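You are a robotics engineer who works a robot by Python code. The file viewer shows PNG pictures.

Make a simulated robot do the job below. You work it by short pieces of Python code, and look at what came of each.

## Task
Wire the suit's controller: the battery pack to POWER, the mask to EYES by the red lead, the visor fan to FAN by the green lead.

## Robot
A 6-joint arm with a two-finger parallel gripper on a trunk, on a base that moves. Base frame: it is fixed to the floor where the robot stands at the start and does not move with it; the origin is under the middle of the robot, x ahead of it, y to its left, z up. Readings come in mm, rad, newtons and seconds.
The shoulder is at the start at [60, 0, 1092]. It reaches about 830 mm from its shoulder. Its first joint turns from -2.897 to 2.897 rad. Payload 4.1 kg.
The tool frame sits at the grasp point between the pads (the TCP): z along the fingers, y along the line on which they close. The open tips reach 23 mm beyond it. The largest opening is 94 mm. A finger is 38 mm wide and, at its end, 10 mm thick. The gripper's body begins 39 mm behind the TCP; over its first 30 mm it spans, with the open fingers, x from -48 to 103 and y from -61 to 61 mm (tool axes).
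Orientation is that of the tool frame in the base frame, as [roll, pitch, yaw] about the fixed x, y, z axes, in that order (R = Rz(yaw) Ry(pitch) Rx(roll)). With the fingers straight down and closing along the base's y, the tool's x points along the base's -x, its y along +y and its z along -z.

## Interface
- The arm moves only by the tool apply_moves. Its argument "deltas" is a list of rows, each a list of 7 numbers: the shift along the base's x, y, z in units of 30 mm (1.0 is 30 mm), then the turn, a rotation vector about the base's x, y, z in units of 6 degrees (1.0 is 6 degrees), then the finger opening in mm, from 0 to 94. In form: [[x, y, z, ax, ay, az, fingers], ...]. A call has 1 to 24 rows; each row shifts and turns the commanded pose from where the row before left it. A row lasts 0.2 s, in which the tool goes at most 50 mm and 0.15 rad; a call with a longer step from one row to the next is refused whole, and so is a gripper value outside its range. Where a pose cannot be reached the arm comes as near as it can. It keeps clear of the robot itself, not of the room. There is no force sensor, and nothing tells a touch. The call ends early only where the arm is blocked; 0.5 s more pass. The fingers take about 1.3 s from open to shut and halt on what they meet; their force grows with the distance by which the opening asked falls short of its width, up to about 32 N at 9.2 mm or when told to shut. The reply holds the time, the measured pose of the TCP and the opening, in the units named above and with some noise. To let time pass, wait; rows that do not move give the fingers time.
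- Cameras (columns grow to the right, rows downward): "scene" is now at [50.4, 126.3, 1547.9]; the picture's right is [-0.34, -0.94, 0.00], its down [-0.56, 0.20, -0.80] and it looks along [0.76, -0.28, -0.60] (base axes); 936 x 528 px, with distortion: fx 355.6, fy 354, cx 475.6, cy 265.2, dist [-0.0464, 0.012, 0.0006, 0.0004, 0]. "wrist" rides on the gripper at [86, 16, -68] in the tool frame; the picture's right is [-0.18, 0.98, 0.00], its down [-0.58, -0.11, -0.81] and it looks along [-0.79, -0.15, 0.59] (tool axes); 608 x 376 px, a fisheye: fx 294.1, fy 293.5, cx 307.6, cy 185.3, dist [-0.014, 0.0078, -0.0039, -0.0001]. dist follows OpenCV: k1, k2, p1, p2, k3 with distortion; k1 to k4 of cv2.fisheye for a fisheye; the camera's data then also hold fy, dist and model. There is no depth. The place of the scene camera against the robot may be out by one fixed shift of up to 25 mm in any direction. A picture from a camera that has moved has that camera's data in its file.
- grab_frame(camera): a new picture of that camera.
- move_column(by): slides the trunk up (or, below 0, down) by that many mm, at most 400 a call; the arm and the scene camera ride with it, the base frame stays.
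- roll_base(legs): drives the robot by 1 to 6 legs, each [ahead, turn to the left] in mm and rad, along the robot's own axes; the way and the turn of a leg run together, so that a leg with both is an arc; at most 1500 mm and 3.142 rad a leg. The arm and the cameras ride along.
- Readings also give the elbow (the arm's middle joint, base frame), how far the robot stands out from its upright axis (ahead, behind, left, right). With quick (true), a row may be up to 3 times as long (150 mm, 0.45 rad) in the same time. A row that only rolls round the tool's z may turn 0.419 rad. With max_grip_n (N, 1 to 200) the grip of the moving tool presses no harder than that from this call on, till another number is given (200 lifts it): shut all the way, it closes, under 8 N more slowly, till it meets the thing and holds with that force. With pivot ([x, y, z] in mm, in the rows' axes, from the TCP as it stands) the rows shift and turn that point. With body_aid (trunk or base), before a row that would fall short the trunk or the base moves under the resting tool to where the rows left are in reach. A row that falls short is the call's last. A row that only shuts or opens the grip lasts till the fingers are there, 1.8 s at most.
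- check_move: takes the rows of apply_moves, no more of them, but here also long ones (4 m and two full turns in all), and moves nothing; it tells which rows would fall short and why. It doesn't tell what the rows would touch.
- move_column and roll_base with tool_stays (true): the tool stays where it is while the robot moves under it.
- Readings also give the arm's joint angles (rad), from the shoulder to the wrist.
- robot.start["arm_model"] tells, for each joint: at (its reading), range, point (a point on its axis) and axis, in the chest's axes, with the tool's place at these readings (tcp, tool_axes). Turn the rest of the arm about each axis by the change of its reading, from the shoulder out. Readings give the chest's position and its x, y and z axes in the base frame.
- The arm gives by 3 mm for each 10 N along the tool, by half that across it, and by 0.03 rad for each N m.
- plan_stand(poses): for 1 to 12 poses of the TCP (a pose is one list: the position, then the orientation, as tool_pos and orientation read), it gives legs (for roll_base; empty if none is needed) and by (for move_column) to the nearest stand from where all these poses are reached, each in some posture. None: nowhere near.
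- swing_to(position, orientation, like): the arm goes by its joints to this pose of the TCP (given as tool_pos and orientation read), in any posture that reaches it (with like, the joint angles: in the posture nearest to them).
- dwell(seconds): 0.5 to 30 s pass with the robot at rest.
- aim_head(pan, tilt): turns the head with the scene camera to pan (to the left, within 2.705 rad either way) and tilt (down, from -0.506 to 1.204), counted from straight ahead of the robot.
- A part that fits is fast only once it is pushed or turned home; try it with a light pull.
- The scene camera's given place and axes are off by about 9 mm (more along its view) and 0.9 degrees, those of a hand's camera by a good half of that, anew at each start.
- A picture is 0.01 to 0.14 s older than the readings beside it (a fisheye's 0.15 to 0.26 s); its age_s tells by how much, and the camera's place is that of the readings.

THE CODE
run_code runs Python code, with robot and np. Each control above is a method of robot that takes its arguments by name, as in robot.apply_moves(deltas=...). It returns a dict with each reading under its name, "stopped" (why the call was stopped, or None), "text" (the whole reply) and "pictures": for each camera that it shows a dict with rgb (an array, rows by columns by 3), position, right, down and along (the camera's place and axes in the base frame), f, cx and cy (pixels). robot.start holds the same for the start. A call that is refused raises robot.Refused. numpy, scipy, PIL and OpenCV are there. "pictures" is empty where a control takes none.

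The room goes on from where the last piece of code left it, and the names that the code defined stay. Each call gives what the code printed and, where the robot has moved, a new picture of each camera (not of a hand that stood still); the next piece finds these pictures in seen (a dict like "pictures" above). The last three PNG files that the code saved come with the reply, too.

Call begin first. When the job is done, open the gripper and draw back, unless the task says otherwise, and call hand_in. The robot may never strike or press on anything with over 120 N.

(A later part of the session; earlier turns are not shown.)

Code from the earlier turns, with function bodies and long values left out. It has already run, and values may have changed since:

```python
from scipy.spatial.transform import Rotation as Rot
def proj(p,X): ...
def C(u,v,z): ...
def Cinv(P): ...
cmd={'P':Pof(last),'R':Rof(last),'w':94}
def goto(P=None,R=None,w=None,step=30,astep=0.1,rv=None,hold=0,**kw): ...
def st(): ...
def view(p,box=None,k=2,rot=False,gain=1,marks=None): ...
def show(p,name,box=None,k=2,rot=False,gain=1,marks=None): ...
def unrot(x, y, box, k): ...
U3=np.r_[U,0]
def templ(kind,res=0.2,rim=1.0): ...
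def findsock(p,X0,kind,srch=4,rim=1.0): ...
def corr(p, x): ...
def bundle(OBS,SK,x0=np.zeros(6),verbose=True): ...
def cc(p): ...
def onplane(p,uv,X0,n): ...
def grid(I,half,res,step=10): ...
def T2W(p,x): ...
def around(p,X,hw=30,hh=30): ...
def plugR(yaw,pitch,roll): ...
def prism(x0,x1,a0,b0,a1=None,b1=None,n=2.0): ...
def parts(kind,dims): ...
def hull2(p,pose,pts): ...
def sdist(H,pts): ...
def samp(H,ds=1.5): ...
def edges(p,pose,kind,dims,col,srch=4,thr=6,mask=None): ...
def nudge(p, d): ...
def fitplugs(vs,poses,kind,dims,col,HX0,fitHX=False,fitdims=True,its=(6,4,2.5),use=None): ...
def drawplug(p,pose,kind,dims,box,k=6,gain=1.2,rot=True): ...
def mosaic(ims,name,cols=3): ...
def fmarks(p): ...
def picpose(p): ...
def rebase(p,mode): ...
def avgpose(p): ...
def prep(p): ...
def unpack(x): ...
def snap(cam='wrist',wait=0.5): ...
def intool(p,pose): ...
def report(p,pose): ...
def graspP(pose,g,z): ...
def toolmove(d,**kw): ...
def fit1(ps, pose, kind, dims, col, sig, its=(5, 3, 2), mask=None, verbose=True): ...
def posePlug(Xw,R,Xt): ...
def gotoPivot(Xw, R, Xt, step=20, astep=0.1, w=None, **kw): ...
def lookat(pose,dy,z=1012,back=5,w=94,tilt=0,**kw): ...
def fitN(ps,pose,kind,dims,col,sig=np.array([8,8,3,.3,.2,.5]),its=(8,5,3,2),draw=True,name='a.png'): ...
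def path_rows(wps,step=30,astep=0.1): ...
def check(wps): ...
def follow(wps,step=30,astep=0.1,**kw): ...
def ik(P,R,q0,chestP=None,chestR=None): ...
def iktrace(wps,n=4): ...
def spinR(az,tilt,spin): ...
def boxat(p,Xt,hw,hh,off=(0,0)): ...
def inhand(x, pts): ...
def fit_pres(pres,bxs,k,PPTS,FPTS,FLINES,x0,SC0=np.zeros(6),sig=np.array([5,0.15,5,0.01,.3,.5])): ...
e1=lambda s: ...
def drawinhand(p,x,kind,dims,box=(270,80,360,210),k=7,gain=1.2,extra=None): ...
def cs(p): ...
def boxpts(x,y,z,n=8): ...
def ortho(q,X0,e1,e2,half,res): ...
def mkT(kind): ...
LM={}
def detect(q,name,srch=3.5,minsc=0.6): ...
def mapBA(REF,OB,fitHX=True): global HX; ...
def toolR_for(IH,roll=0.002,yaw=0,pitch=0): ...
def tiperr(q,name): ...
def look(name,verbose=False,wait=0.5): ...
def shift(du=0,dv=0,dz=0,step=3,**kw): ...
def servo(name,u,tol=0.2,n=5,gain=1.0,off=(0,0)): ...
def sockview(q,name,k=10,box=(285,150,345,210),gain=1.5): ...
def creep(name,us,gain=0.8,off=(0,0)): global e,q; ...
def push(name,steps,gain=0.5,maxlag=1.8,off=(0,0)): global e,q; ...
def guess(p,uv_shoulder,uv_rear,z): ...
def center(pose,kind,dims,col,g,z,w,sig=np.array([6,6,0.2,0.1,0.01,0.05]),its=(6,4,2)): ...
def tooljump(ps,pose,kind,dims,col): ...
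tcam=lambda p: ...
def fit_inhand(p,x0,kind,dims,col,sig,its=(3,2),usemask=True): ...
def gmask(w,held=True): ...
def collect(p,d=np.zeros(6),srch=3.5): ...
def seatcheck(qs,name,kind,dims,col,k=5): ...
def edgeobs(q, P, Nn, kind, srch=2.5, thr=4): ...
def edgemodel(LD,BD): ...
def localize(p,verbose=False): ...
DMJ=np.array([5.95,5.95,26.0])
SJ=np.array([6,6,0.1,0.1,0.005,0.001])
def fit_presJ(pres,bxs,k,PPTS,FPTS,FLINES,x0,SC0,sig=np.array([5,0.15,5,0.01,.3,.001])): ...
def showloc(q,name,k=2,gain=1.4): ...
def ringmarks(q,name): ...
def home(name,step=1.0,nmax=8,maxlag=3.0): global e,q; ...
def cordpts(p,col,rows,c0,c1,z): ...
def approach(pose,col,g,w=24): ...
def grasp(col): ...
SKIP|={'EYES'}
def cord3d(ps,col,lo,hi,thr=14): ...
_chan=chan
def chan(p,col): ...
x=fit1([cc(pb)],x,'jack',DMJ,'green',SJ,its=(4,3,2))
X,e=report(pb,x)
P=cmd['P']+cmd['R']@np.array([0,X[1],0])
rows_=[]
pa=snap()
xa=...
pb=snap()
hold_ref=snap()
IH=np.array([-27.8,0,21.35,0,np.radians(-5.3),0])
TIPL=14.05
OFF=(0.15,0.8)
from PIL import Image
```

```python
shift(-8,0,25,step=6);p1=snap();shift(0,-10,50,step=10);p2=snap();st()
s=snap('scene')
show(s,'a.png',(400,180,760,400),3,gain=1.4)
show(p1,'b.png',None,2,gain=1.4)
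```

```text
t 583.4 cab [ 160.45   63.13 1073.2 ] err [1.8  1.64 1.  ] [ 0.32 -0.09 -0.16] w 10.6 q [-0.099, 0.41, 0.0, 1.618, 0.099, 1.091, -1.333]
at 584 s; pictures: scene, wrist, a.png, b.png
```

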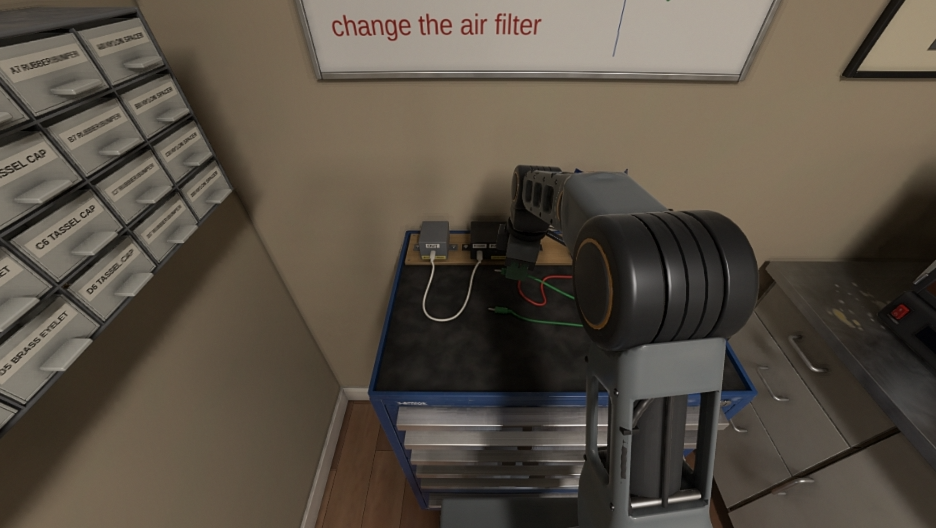

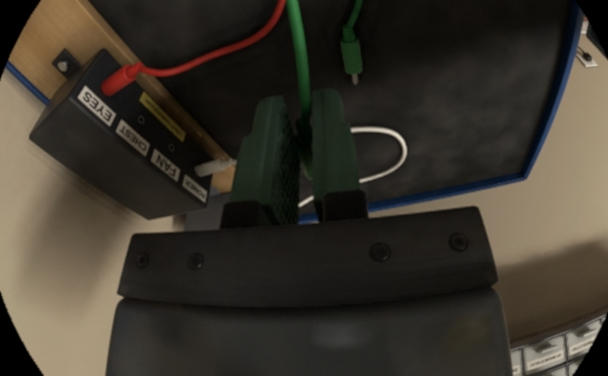

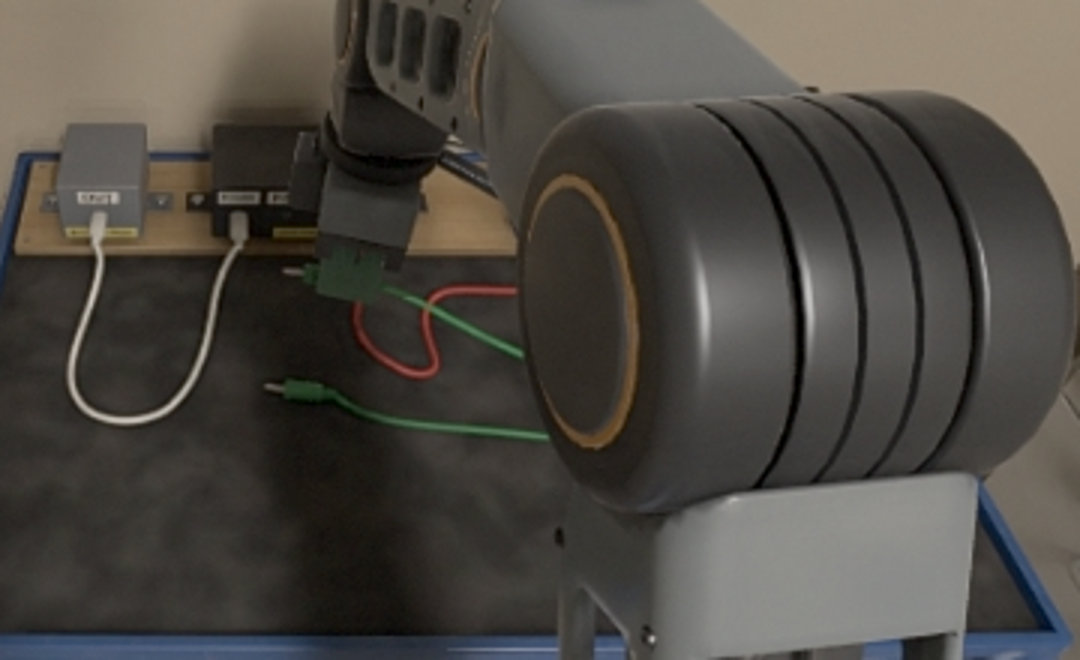

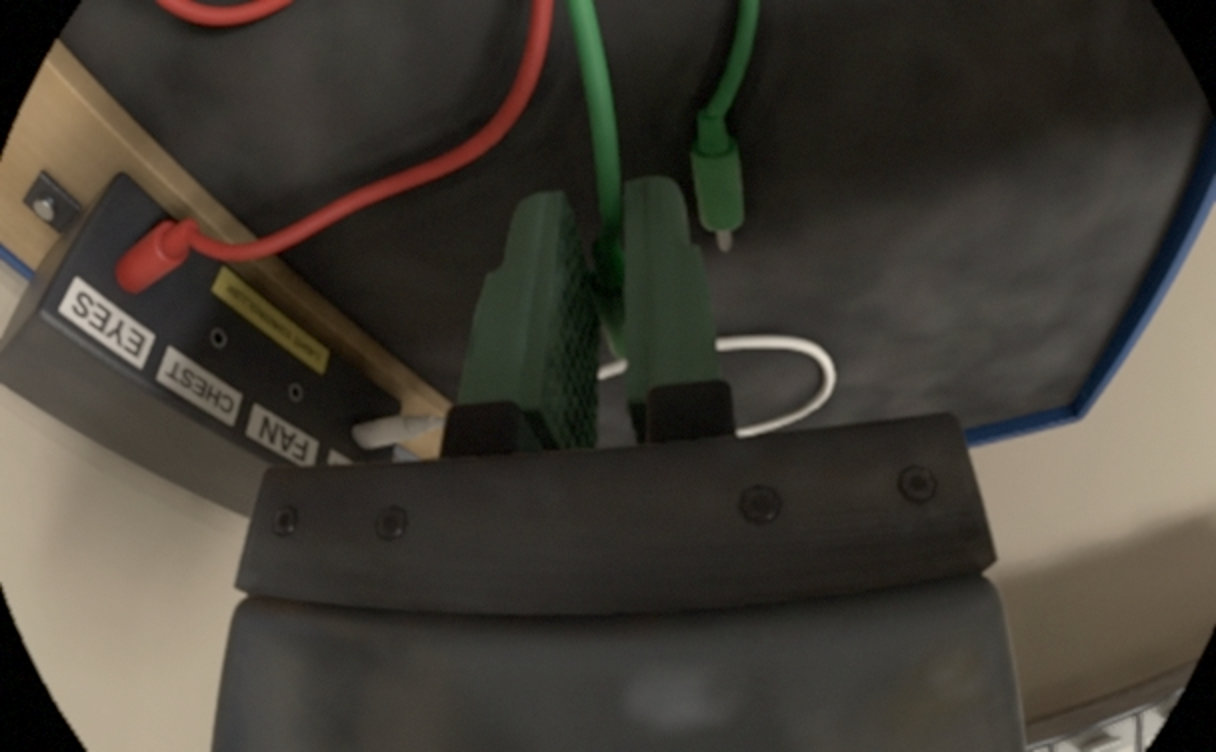

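```python
Rins=toolR_for(IH,roll=0);XTIP=inhand(IH,(TIPL,0,0));Pf=LM['fan'][0]-U3*14-Rins@XTIP
print(Cinv(Pf))
Rz=lambda a:Rot.from_euler('z',np.radians(a)).as_matrix()
wps=[(C(180,0,1105),Rz(50)@Rins),(C(190,-90,1120),Rz(25)@Rins)]
print(check(wps+[(C(200,-265,1080),Rins),(Pf,Rins),(Pf+U3*33,Rins)]))
follow(wps,step=14,astep=0.08);st()
s=snap('scene');show(s,'a.png',(400,160,790,420),3,gain=1.4)
```

```text
[ 232.14 -265.43 1013.53]
every row is in reach
t 587.2 cab [ 191.67  -90.23 1118.  ] err [ 1.59 -0.55 -2.  ] [ 0.   -0.15  0.24] w 10.6 q [0.197, 0.447, 0.0, 1.419, 0.061, 1.201, -0.653]
at 588 s; pictures: scene, wrist, a.png
```

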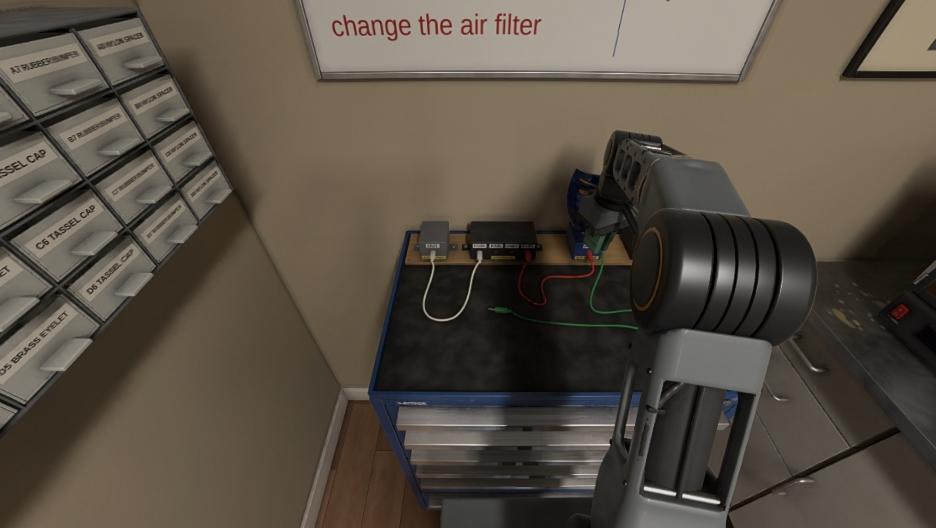

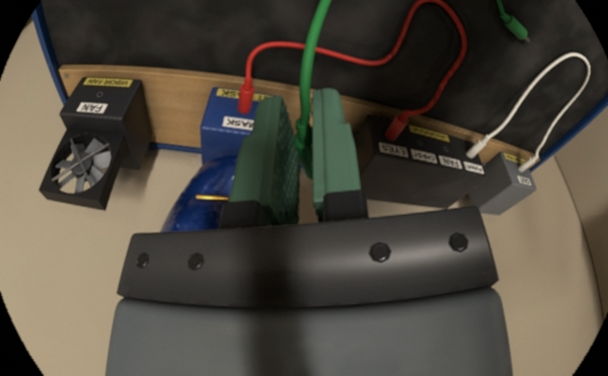

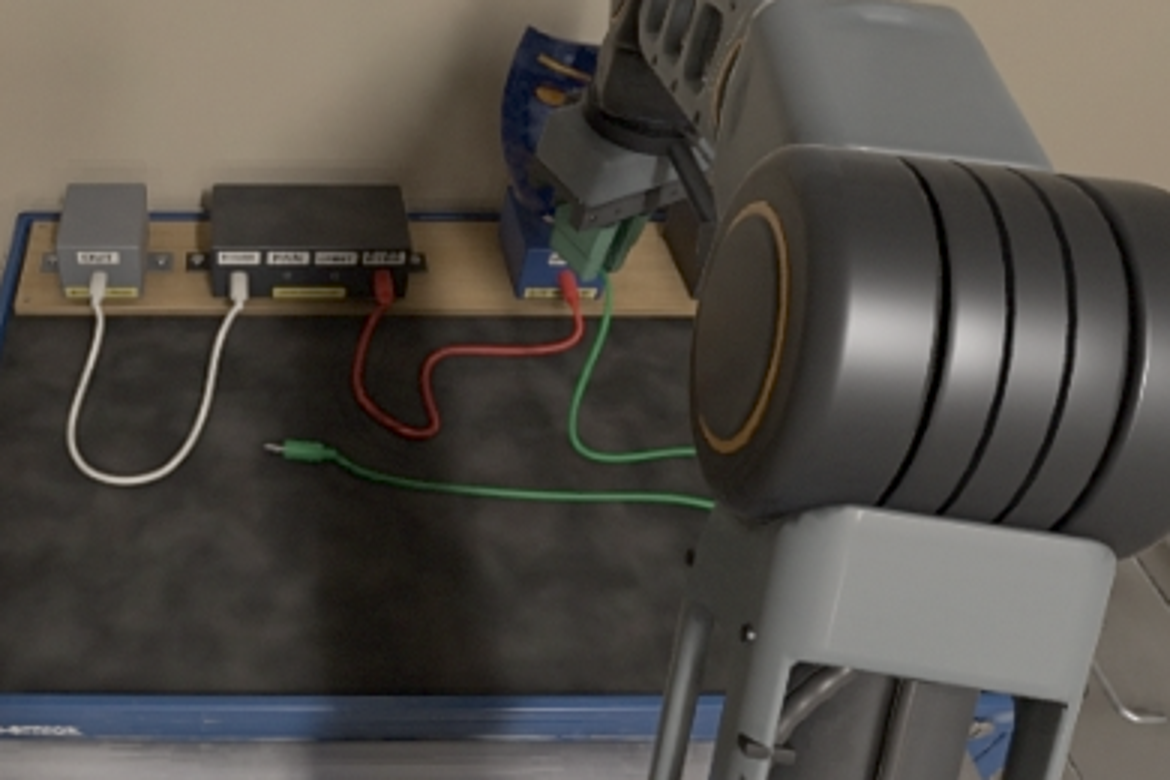

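```python
follow([(C(205,-190,1120),Rz(8)@Rins),(C(215,-265,1090),Rins),(C(215,-265.4,1040),Rins)],step=12,astep=0.08);st()
p=snap();q=localize(p,True)
s=snap('scene');show(s,'a.png',(400,160,790,420),3,gain=1.4)
show(p,'b.png',None,2,True,gain=1.4)
```

```text
t 592.2 cab [ 218.43 -264.67 1039.1 ] err [ 3.5   0.05 -0.9 ] [-0.   -0.14  0.2 ] w 10.6 q [0.473, 0.794, 0.0, 1.093, 0.047, 1.169, -0.49]
['Lmask'] edges 61 nudge [ 0.02 -0.09 -0.05] [ 0.03  0.27 -0.06] sd [0.34 0.26 0.32] med 0.2
at 593 s; pictures: scene, wrist, a.png, b.png
```

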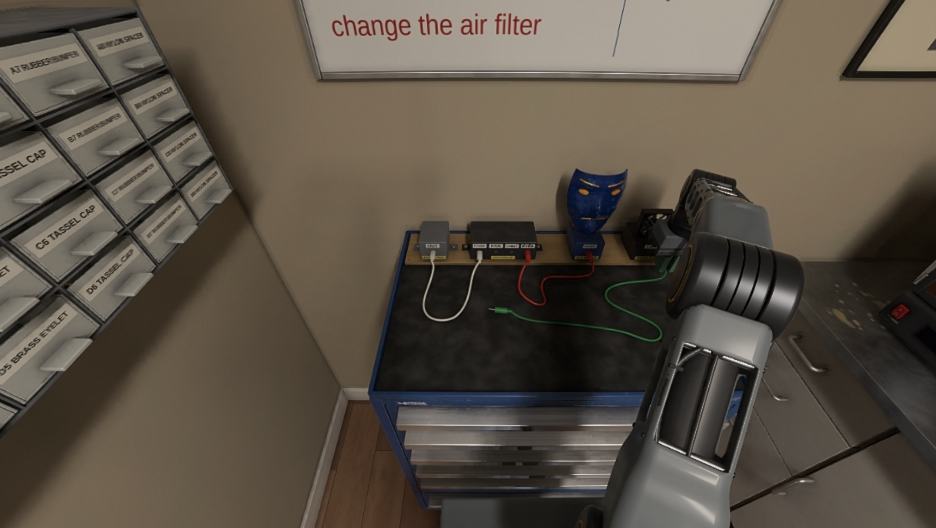

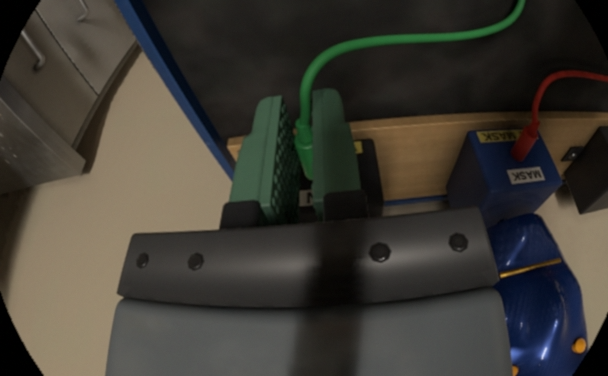

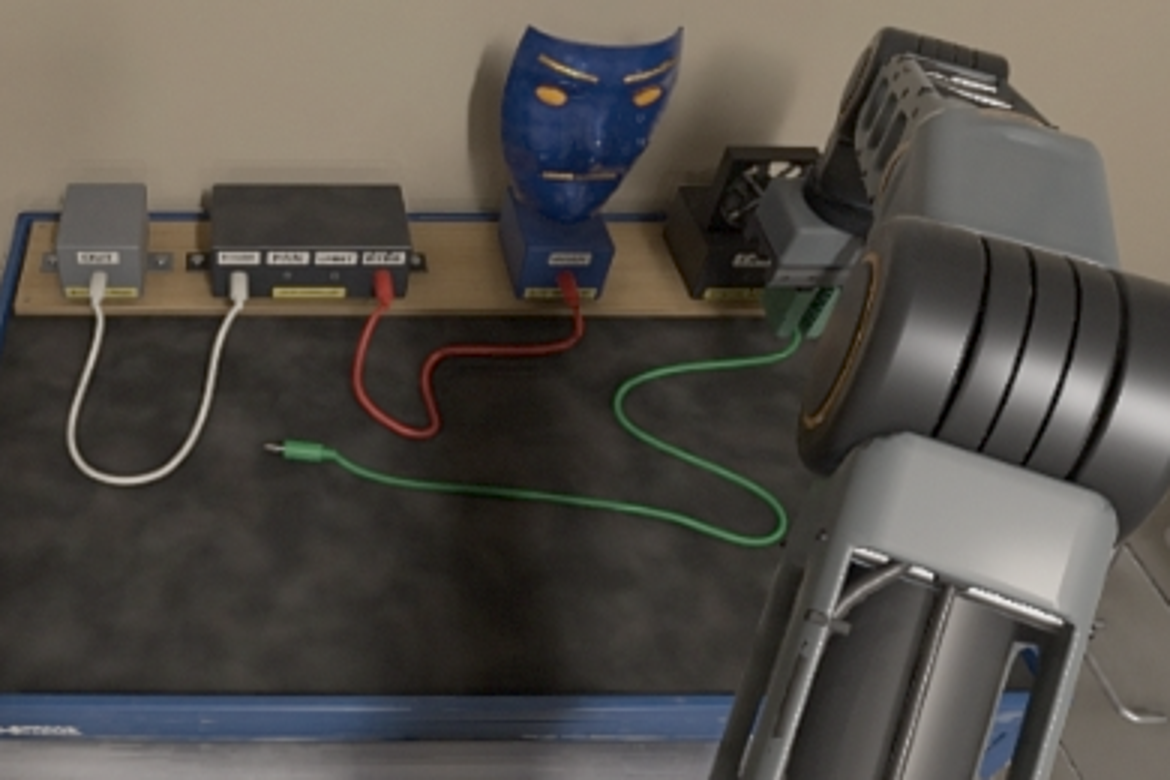

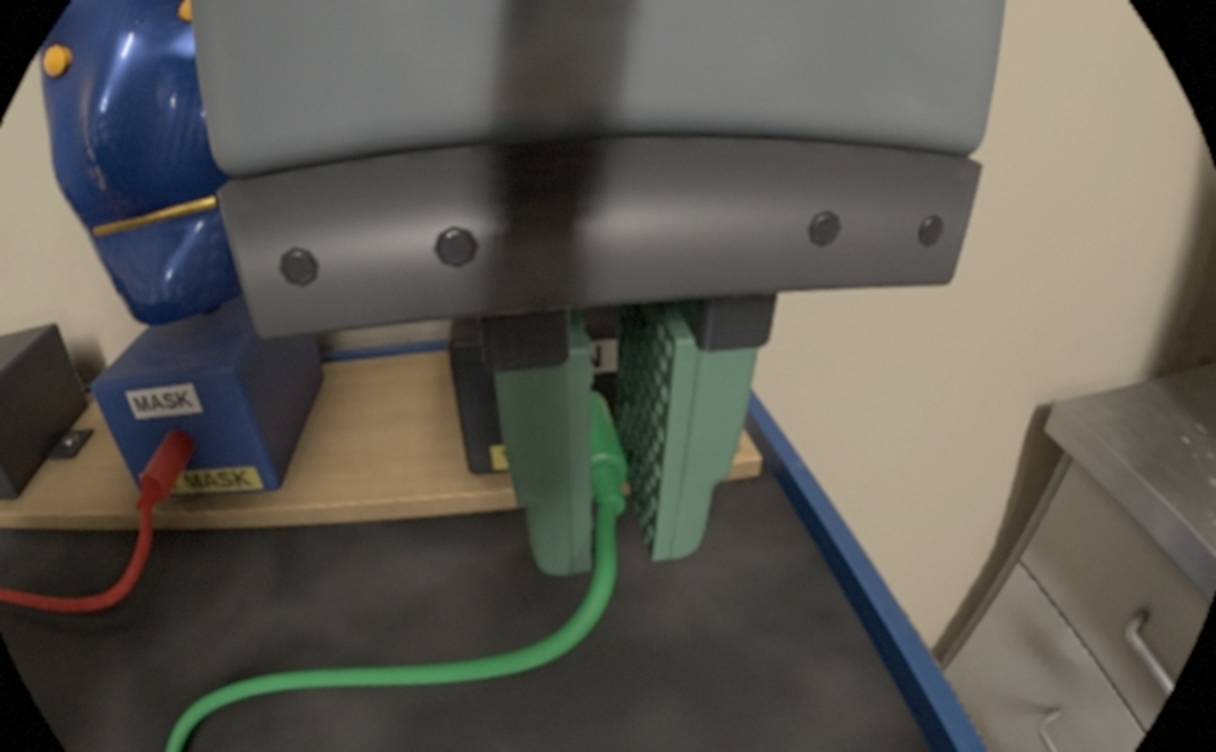

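```python
goto(Pf-U3*4,Rins,step=8);q,e=look('fan',True)
for k,v in LM.items(): print(k,Cinv(v[0]),v[1:])
```

```text
['Lmask'] edges 57 nudge [-0.   -0.04 -0.02] [-0.17  0.08 -0.46] sd [0.27 0.19 0.25] med 0.27
tip u,v,z [-14.11   1.32  -1.55] ypr [ 0.19  0.23 -0.07] n 1 rms 0.27 | cmd [ 228.14 -265.43 1013.53] w 10.6
POWER [290.39 136.2  995.55] ['usb']
LPOWER [ 290.2   136.19 1013.56] ['wl']
FAN [290.42  98.13 995.43] ['jack']
LFAN [ 290.21   98.15 1013.48] ['wl']
CHEST [290.47  61.13 995.31] ['jack']
LCHEST [ 290.22   61.19 1013.39] ['wl']
EYES [290.38  24.08 995.25] ['jack']
LEYES [ 290.21   24.13 1013.34] ['wl']
bat [290.54 245.1  995.71] ['slot']
Lbat [ 290.51  245.24 1013.65] ['wl']
Ybat [290.4  245.25 977.78] ['yl']
mask [ 289.93 -120.    995.03] ['jack']
Lmask [ 289.98 -120.01 1013.04] ['wl']
Ymask [ 289.88 -120.01  976.87] ['yl']
fan [ 289.84 -265.43  994.84] ['jack']
Lfan [ 289.68 -265.49 1012.88] ['wl']
Yfan [ 289.88 -265.6   976.61] ['yl']
Yctl [290.01  80.13 977.63] ['yl']
scL [290.91 306.11 969.67] ['screw']
scR [ 289.66 -326.35  969.19] ['screw']
at 595 s; pictures: scene, wrist
```

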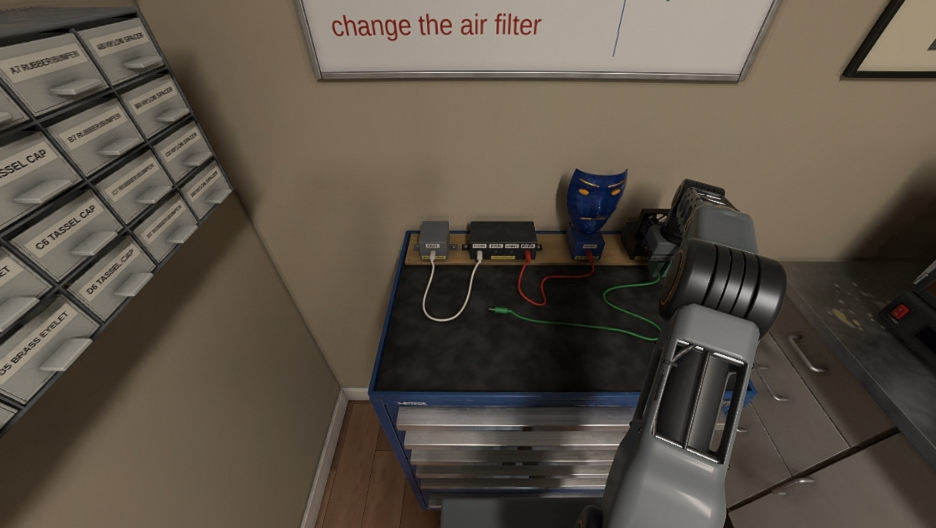

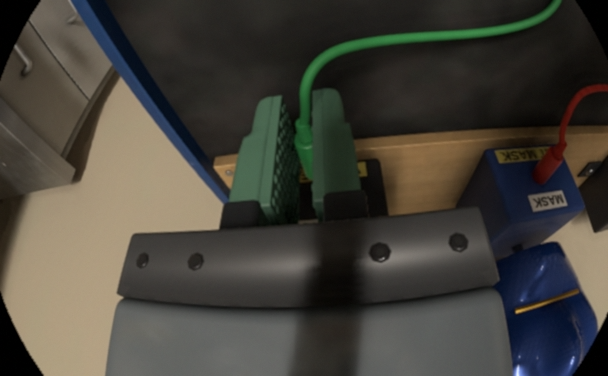

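```python
p=snap()
xi=fit_inhand(p,IH,'jack',DMJ,'green',np.array([1.5,.5,1,.02,.02,.001]))
a1=drawinhand(p,IH,'jack',DMJ,k=6);a2=drawinhand(p,xi,'jack',DMJ,k=6)
Image.fromarray(np.ascontiguousarray(np.hstack([a1,a2]))).save('a.png')
q,e=servo('fan',-8,tol=0.3,n=2,off=OFF);q,e=look('fan',True);showloc(q,'b.png')
q0=q
toolmove((0,7.5,0));q1,e1=look('fan',True)
c=proj(q1,LM['fan'][0]).astype(int);box=(c[0]-25,c[1]-25,c[0]+25,c[1]+25);print(c)
Image.fromarray(np.hstack([view(q1,box,12,True,2.0),view(q1,box,12,True,2.0,ringmarks(q1,'fan'))])).save('c.png')
```

```text
in hand [-28.68   0.22  21.46] [-0.1  -6.21 -0.  ] n 32 cost 2.7
['Lmask'] edges 57 nudge [ 0.01 -0.04 -0.02] [-0.22  0.09 -0.46] sd [0.27 0.19 0.25] med 0.25
tip u,v,z [-14.21   1.26  -1.56] ypr [ 0.19  0.23 -0.06] n 1 rms 0.25 | cmd [ 228.14 -265.43 1013.53] w 10.6
tip u,v,z [-8.26 -0.05  1.2 ] ypr [ 0.11  0.21 -0.12] n 1 rms 0.28 | cmd [ 234.35 -266.54 1015.89] w 10.6
['Lmask'] edges 60 nudge [ 0.03 -0.04 -0.1 ] [ 0.   -0.7  -1.13] sd [0.32 0.25 0.31] med 0.27
tip u,v,z [-8.25 -0.09  1.21] ypr [ 0.12  0.21 -0.13] n 1 rms 0.27 | cmd [ 234.61 -266.34 1015.5 ] w 10.6
['Lmask', 'scR'] edges 55 nudge [-0.02 -0.02  0.  ] [-0.16  0.34  0.18] sd [0.14 0.22 0.18] med 0.23
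tip u,v,z [-8.12  7.03  1.09] ypr [ 0.13  0.2  -0.12] n 2 rms 0.23 | cmd [ 234.61 -258.84 1015.5 ] w 10.6
[309 191]
at 599 s; pictures: scene, wrist, a.png, b.png, c.png
```

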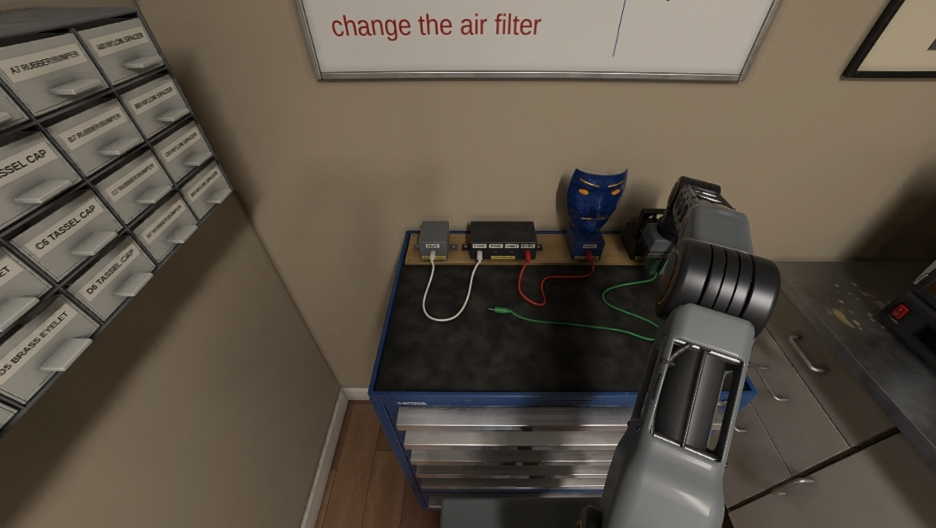

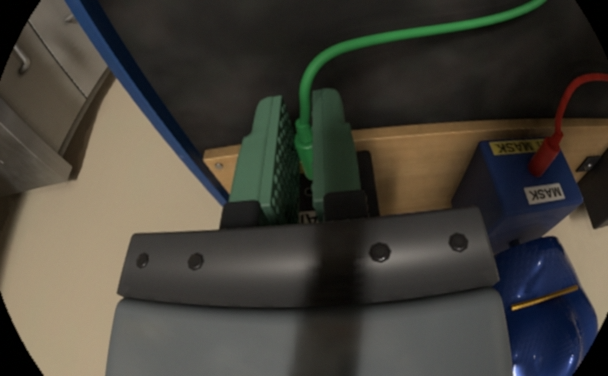

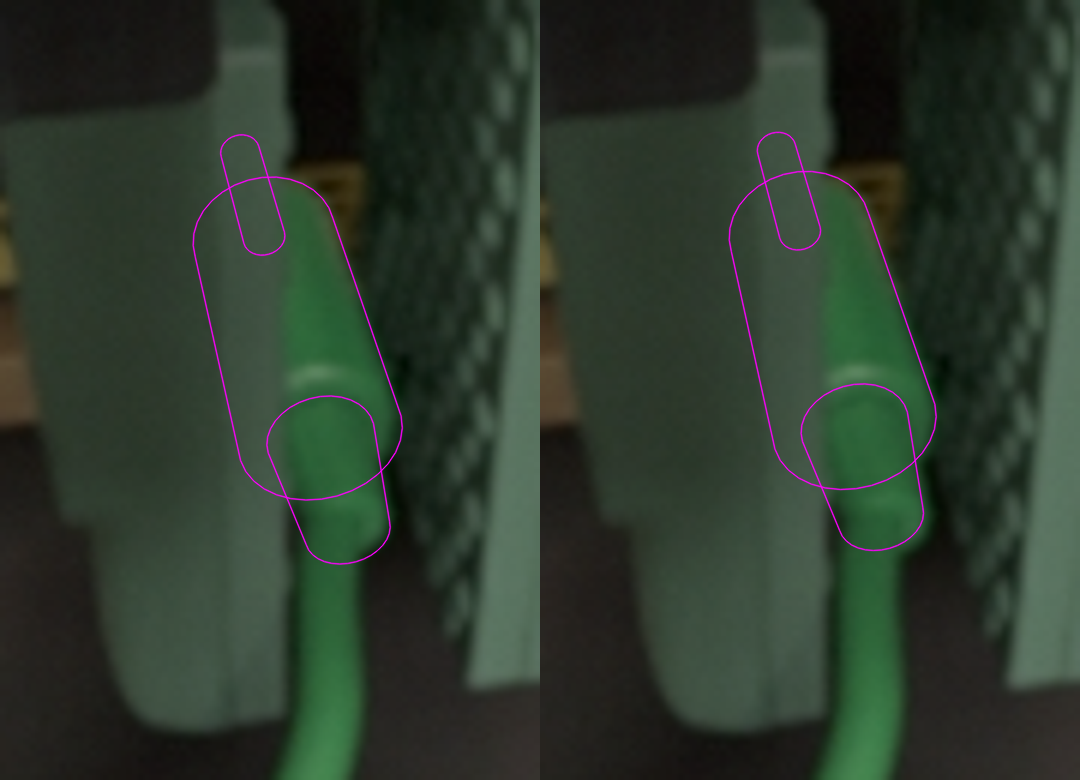

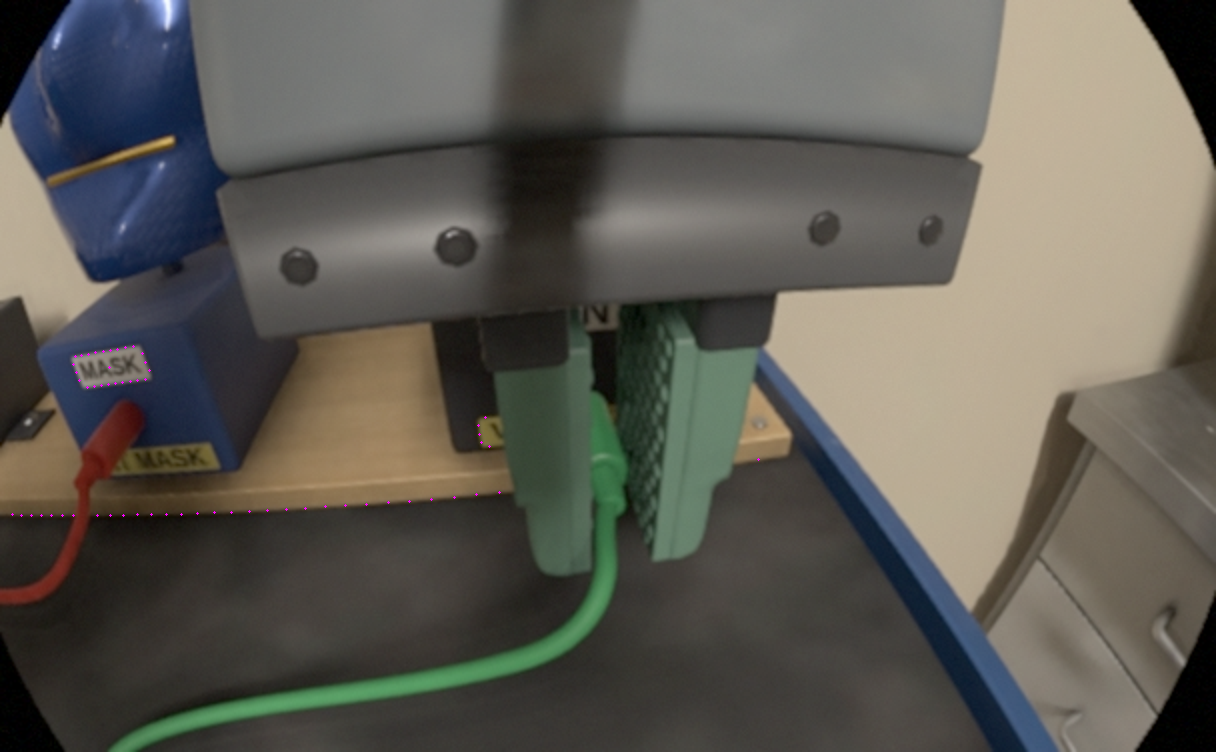

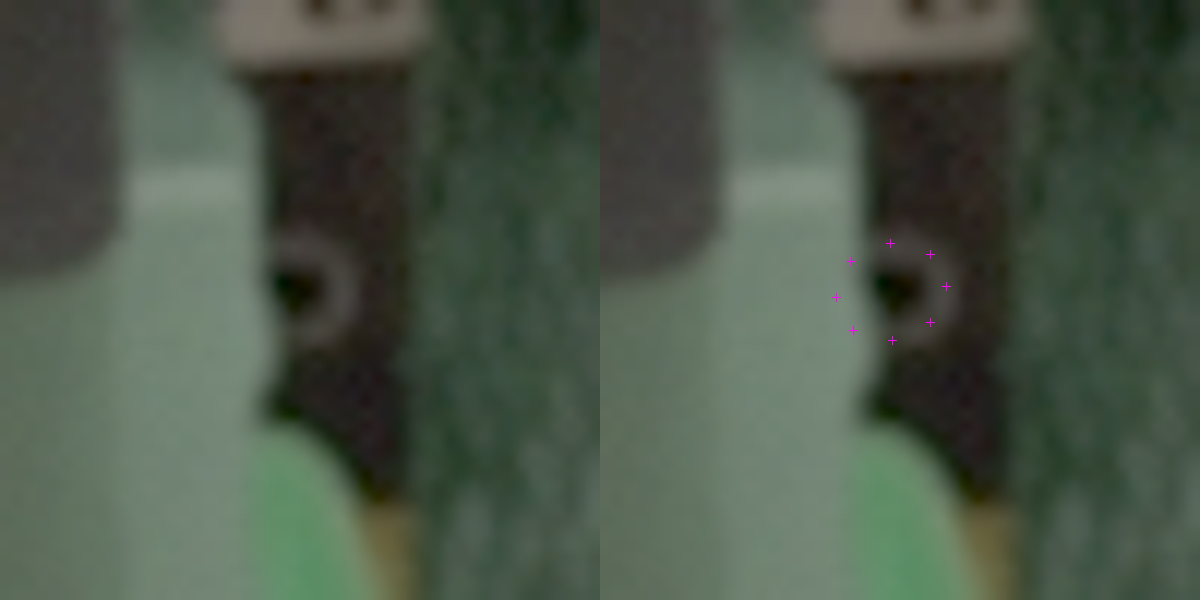

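```python
OFF=(0.15,0.85)
toolmove((0,-7.5,0));q,e=look('fan',True)
creep('fan',[-5.5,-3.2,-1.5],gain=0.6,off=OFF)
o1=push('fan',[1.5]*4,gain=0.3,off=OFF,maxlag=1.8)
Image.fromarray(np.ascontiguousarray(np.hstack([drawinhand(p,IH,'jack',DMJ,k=6),drawinhand(q,IH,'jack',DMJ,k=6)]))).save('a.png')
```

```text
['Lmask'] edges 60 nudge [ 0.02 -0.02 -0.05] [ 0.14 -0.35 -0.54] sd [0.27 0.2  0.23] med 0.23
tip u,v,z [-8.01 -0.74  1.01] ypr [ 0.16  0.21 -0.1 ] n 1 rms 0.23 | cmd [ 234.61 -266.34 1015.5 ] w 10.6
tip u,v,z [-6.4  -0.27  0.96] ypr [ 0.15  0.23 -0.1 ] n 1 rms 0.27 | cmd [ 237.11 -265.81 1015.4 ] w 10.6
tip u,v,z [-2.13  0.75  0.57] ypr [ 0.18  0.18 -0.08] n 2 rms 0.3 | cmd [ 240.32 -265.56 1015.33] w 10.5
tip u,v,z [-2.23  0.65  0.69] ypr [ 0.18  0.19 -0.11] n 2 rms 0.32 | cmd [ 240.94 -265.92 1015.5 ] w 10.5
tip u,v,z [-0.63  0.53  0.77] ypr [ 0.17  0.21 -0.11] n 2 rms 0.32 | cmd [ 242.44 -266.07 1015.55] w 10.5
   lag -0.1
tip u,v,z [0.71 0.22 0.97] ypr [ 0.14  0.2  -0.08] n 2 rms 0.27 | cmd [ 243.94 -266.18 1015.57] w 10.5
   lag 0.06
tip u,v,z [ 2.19 -0.17  0.89] ypr [ 0.12  0.15 -0.09] n 2 rms 0.26 | cmd [ 245.44 -266.2  1015.53] w 10.5
   lag 0.08
tip u,v,z [ 3.24 -0.22  0.89] ypr [ 0.2  -0.01 -0.05] n 2 rms 0.28 | cmd [ 246.94 -266.1  1015.52] w 10.5
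   lag 0.53
at 608 s; pictures: scene, wrist, a.png
```

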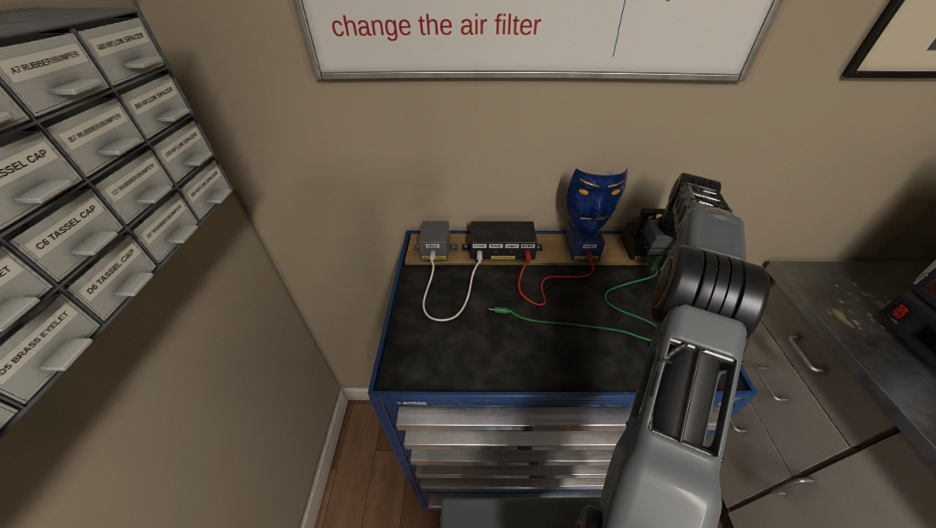

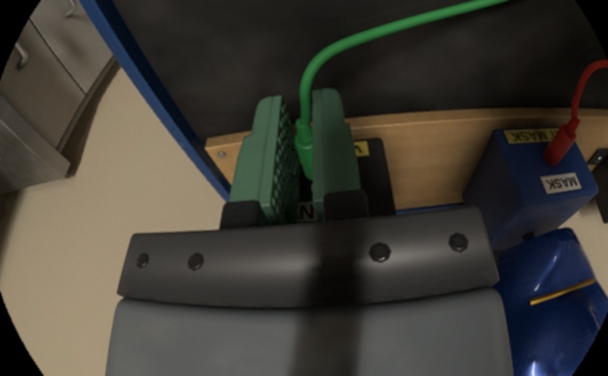

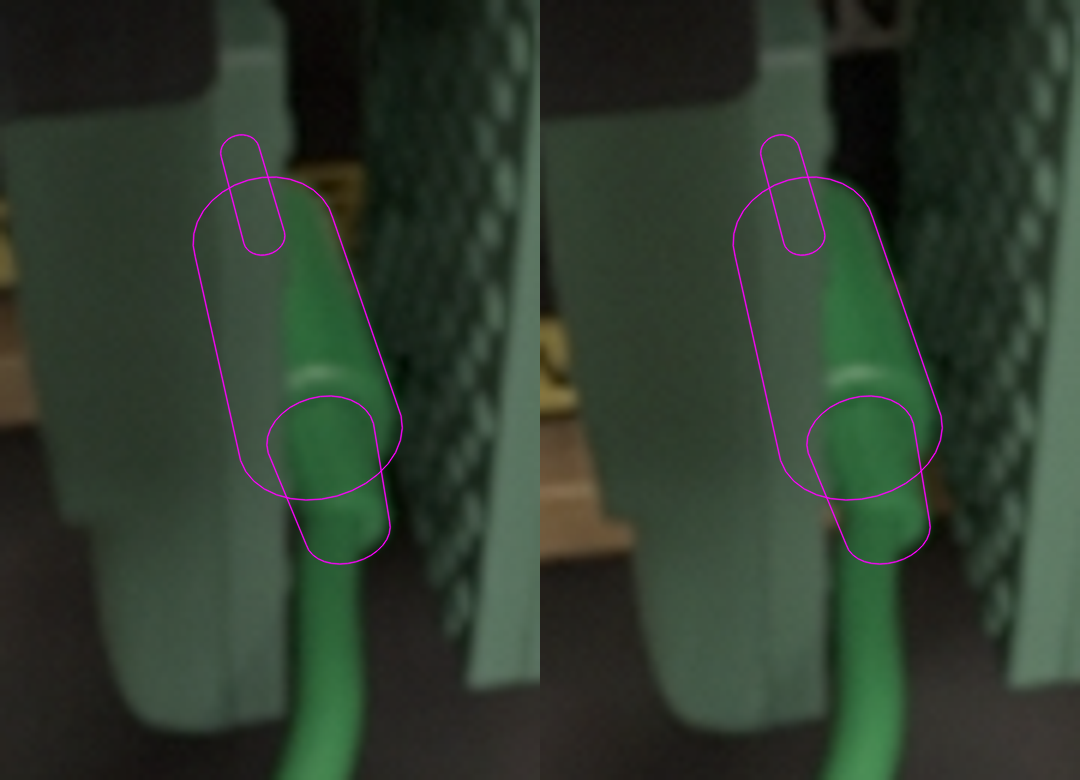

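```python
o2=push('fan',[1.5]*7,gain=0,maxlag=2.4)
Image.fromarray(np.ascontiguousarray(np.hstack([drawinhand(p,IH,'jack',DMJ,k=6),drawinhand(q,IH,'jack',DMJ,k=6)]))).save('a.png')
```

```text
tip u,v,z [ 5.14 -0.19  0.89] ypr [ 0.19  0.14 -0.08] n 2 rms 0.3 | cmd [ 248.44 -266.1  1015.52] w 10.5
   lag -0.4
tip u,v,z [ 6.14 -0.19  0.89] ypr [ 0.21 -0.04 -0.04] n 2 rms 0.32 | cmd [ 249.94 -266.1  1015.52] w 10.5
   lag 0.1
tip u,v,z [ 6.76 -0.19  0.9 ] ypr [ 0.21  0.01 -0.04] n 2 rms 0.27 | cmd [ 251.44 -266.1  1015.52] w 10.5
   lag 0.97
tip u,v,z [ 7.45 -0.21  0.93] ypr [ 0.21 -0.09 -0.03] n 2 rms 0.28 | cmd [ 252.94 -266.1  1015.52] w 10.5
   lag 1.79
tip u,v,z [ 8.62 -0.2   0.9 ] ypr [ 0.24 -0.22  0.  ] n 2 rms 0.27 | cmd [ 254.44 -266.1  1015.52] w 10.5
   lag 2.12
tip u,v,z [11.25 -0.14  0.94] ypr [ 0.22 -0.2  -0.07] n 2 rms 0.29 | cmd [ 255.94 -266.1  1015.52] w 10.5
   lag 0.99
tip u,v,z [11.71 -0.14  0.97] ypr [ 0.22 -0.18 -0.06] n 2 rms 0.27 | cmd [ 257.44 -266.1  1015.52] w 10.5
   lag 2.03
at 615 s; pictures: scene, wrist, a.png
```

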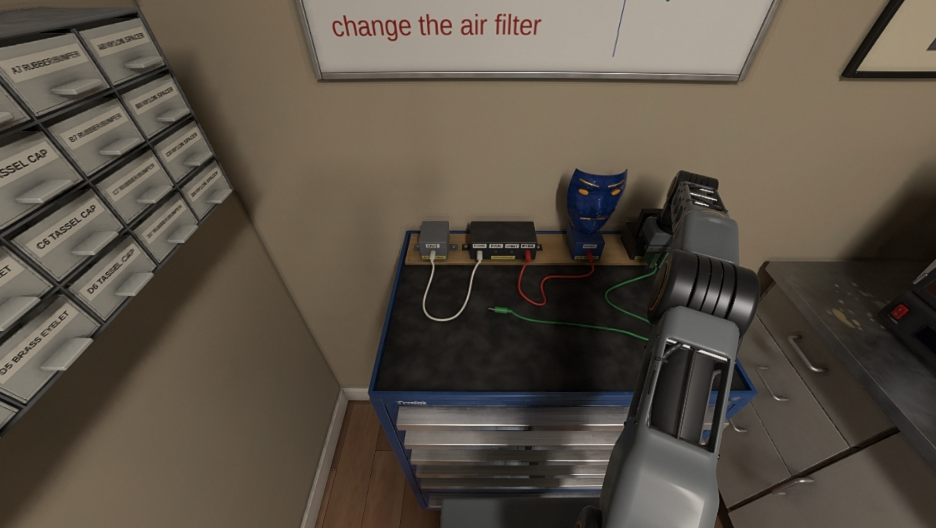

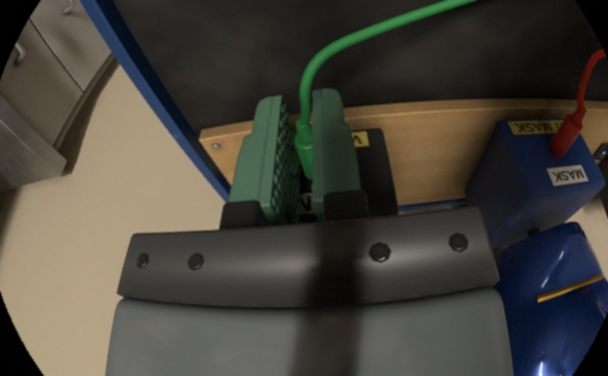

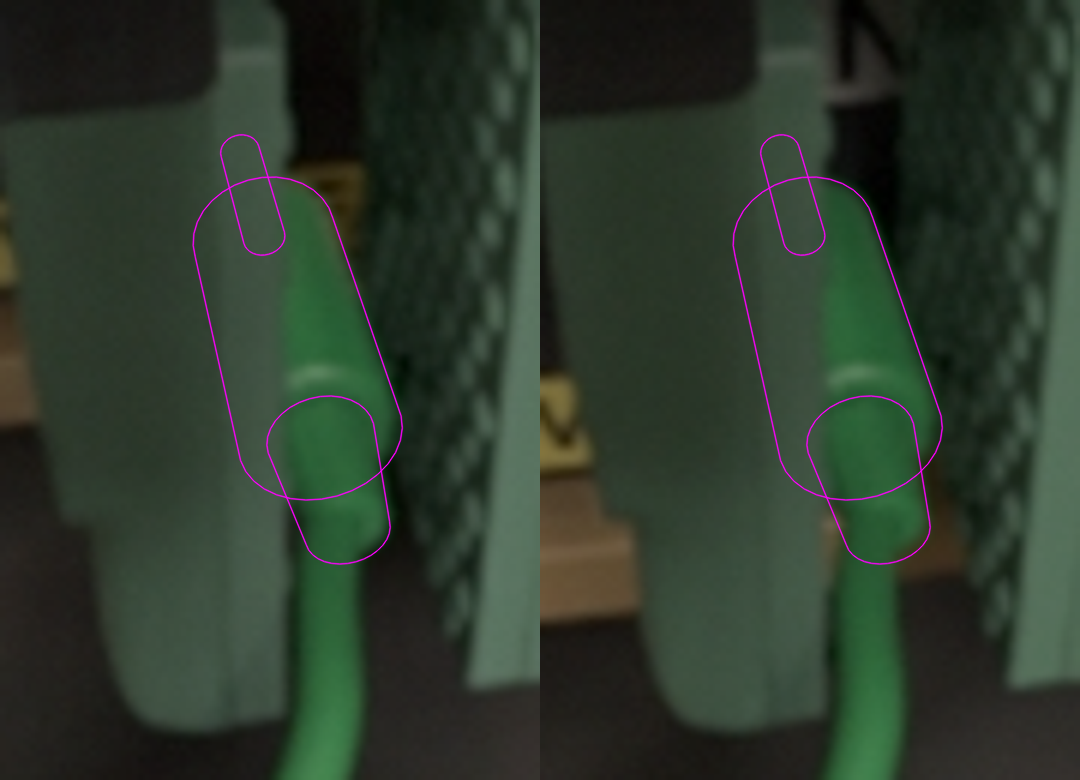

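```python
o3=home('fan',maxlag=2.0)
Image.fromarray(np.ascontiguousarray(np.hstack([drawinhand(p,IH,'jack',DMJ,k=6),drawinhand(q,IH,'jack',DMJ,k=6)]))).save('a.png')
```

```text
tip u,v,z [12.64 -0.15  1.02] ypr [ 0.18 -0.2  -0.06] n 2 rms 0.25 | cmd [ 258.44 -266.1  1015.52] w 10.5
   lag 0.07
tip u,v,z [12.7  -0.14  0.99] ypr [ 0.2  -0.3  -0.01] n 2 rms 0.23 | cmd [ 259.44 -266.1  1015.52] w 10.5
   lag 1.01
tip u,v,z [12.72 -0.16  0.97] ypr [ 0.19 -0.39  0.01] n 2 rms 0.24 | cmd [ 260.44 -266.1  1015.52] w 10.5
   lag 1.99
at 617 s; pictures: scene, wrist, a.png
```

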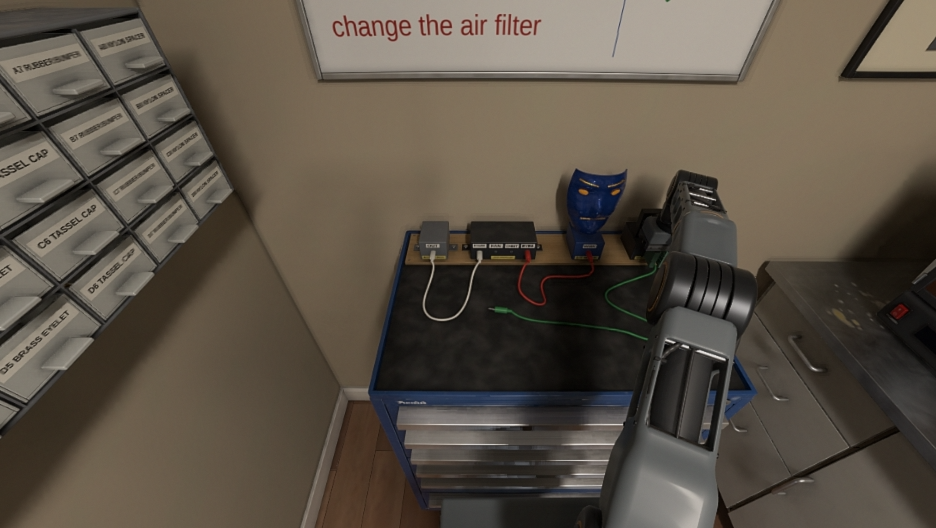

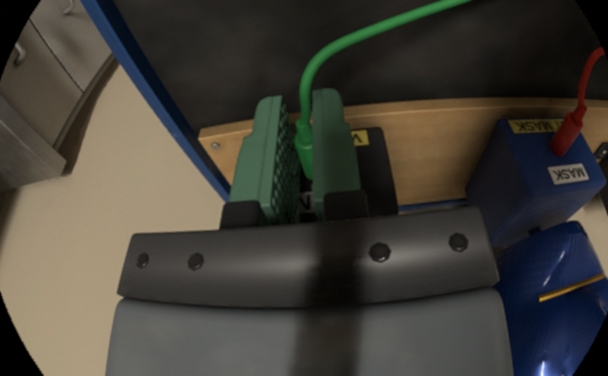

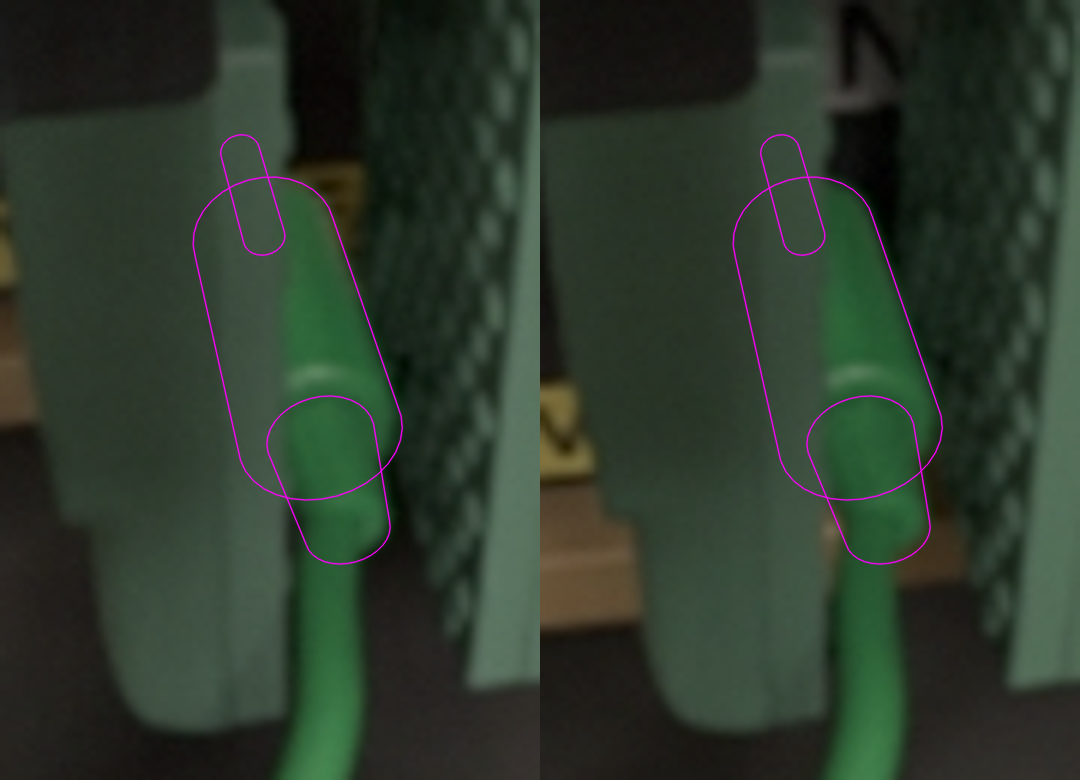

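```python
shift(-4.4,step=1.5);q,e=look('fan')
shift(-1.6,step=1.5);q,e=look('fan')
shift(1.4,step=1.5);q,e=look('fan')
goto(w=28,hold=3);qa=localize(snap(),True)
shift(-5,0,32,step=8)
SKIP|={'fan','Yfan'}
qb=localize(snap(),True)
mosaic(seatcheck([qa,qb],'fan','jack',DMJ,'green',5),'a.png',2)
```

```text
tip u,v,z [12.79 -0.16  0.91] ypr [ 0.18  0.08 -0.09] n 2 rms 0.27 | cmd [ 256.04 -266.1  1015.52] w 10.5
tip u,v,z [12.79 -0.11  0.94] ypr [ 0.13  0.2  -0.1 ] n 2 rms 0.27 | cmd [ 254.44 -266.1  1015.52] w 10.5
tip u,v,z [12.74 -0.13  1.  ] ypr [ 0.17 -0.01 -0.06] n 2 rms 0.28 | cmd [ 255.84 -266.1  1015.52] w 10.5
['Lmask'] edges 78 nudge [-0.04  0.02 -0.04] [-0.46 -0.86 -0.07] sd [0.32 0.29 0.17] med 0.29
['Lmask'] edges 78 nudge [-0.    0.03 -0.01] [-0.65 -0.36 -1.34] sd [0.43 0.32 0.24] med 0.18
plug [ 289.98 -265.57  994.62] ypr [ 0.25 -2.29 -0.2 ] cost 26.7 n 128
fan gap -0.14
at 624 s; pictures: scene, wrist, a.png
```

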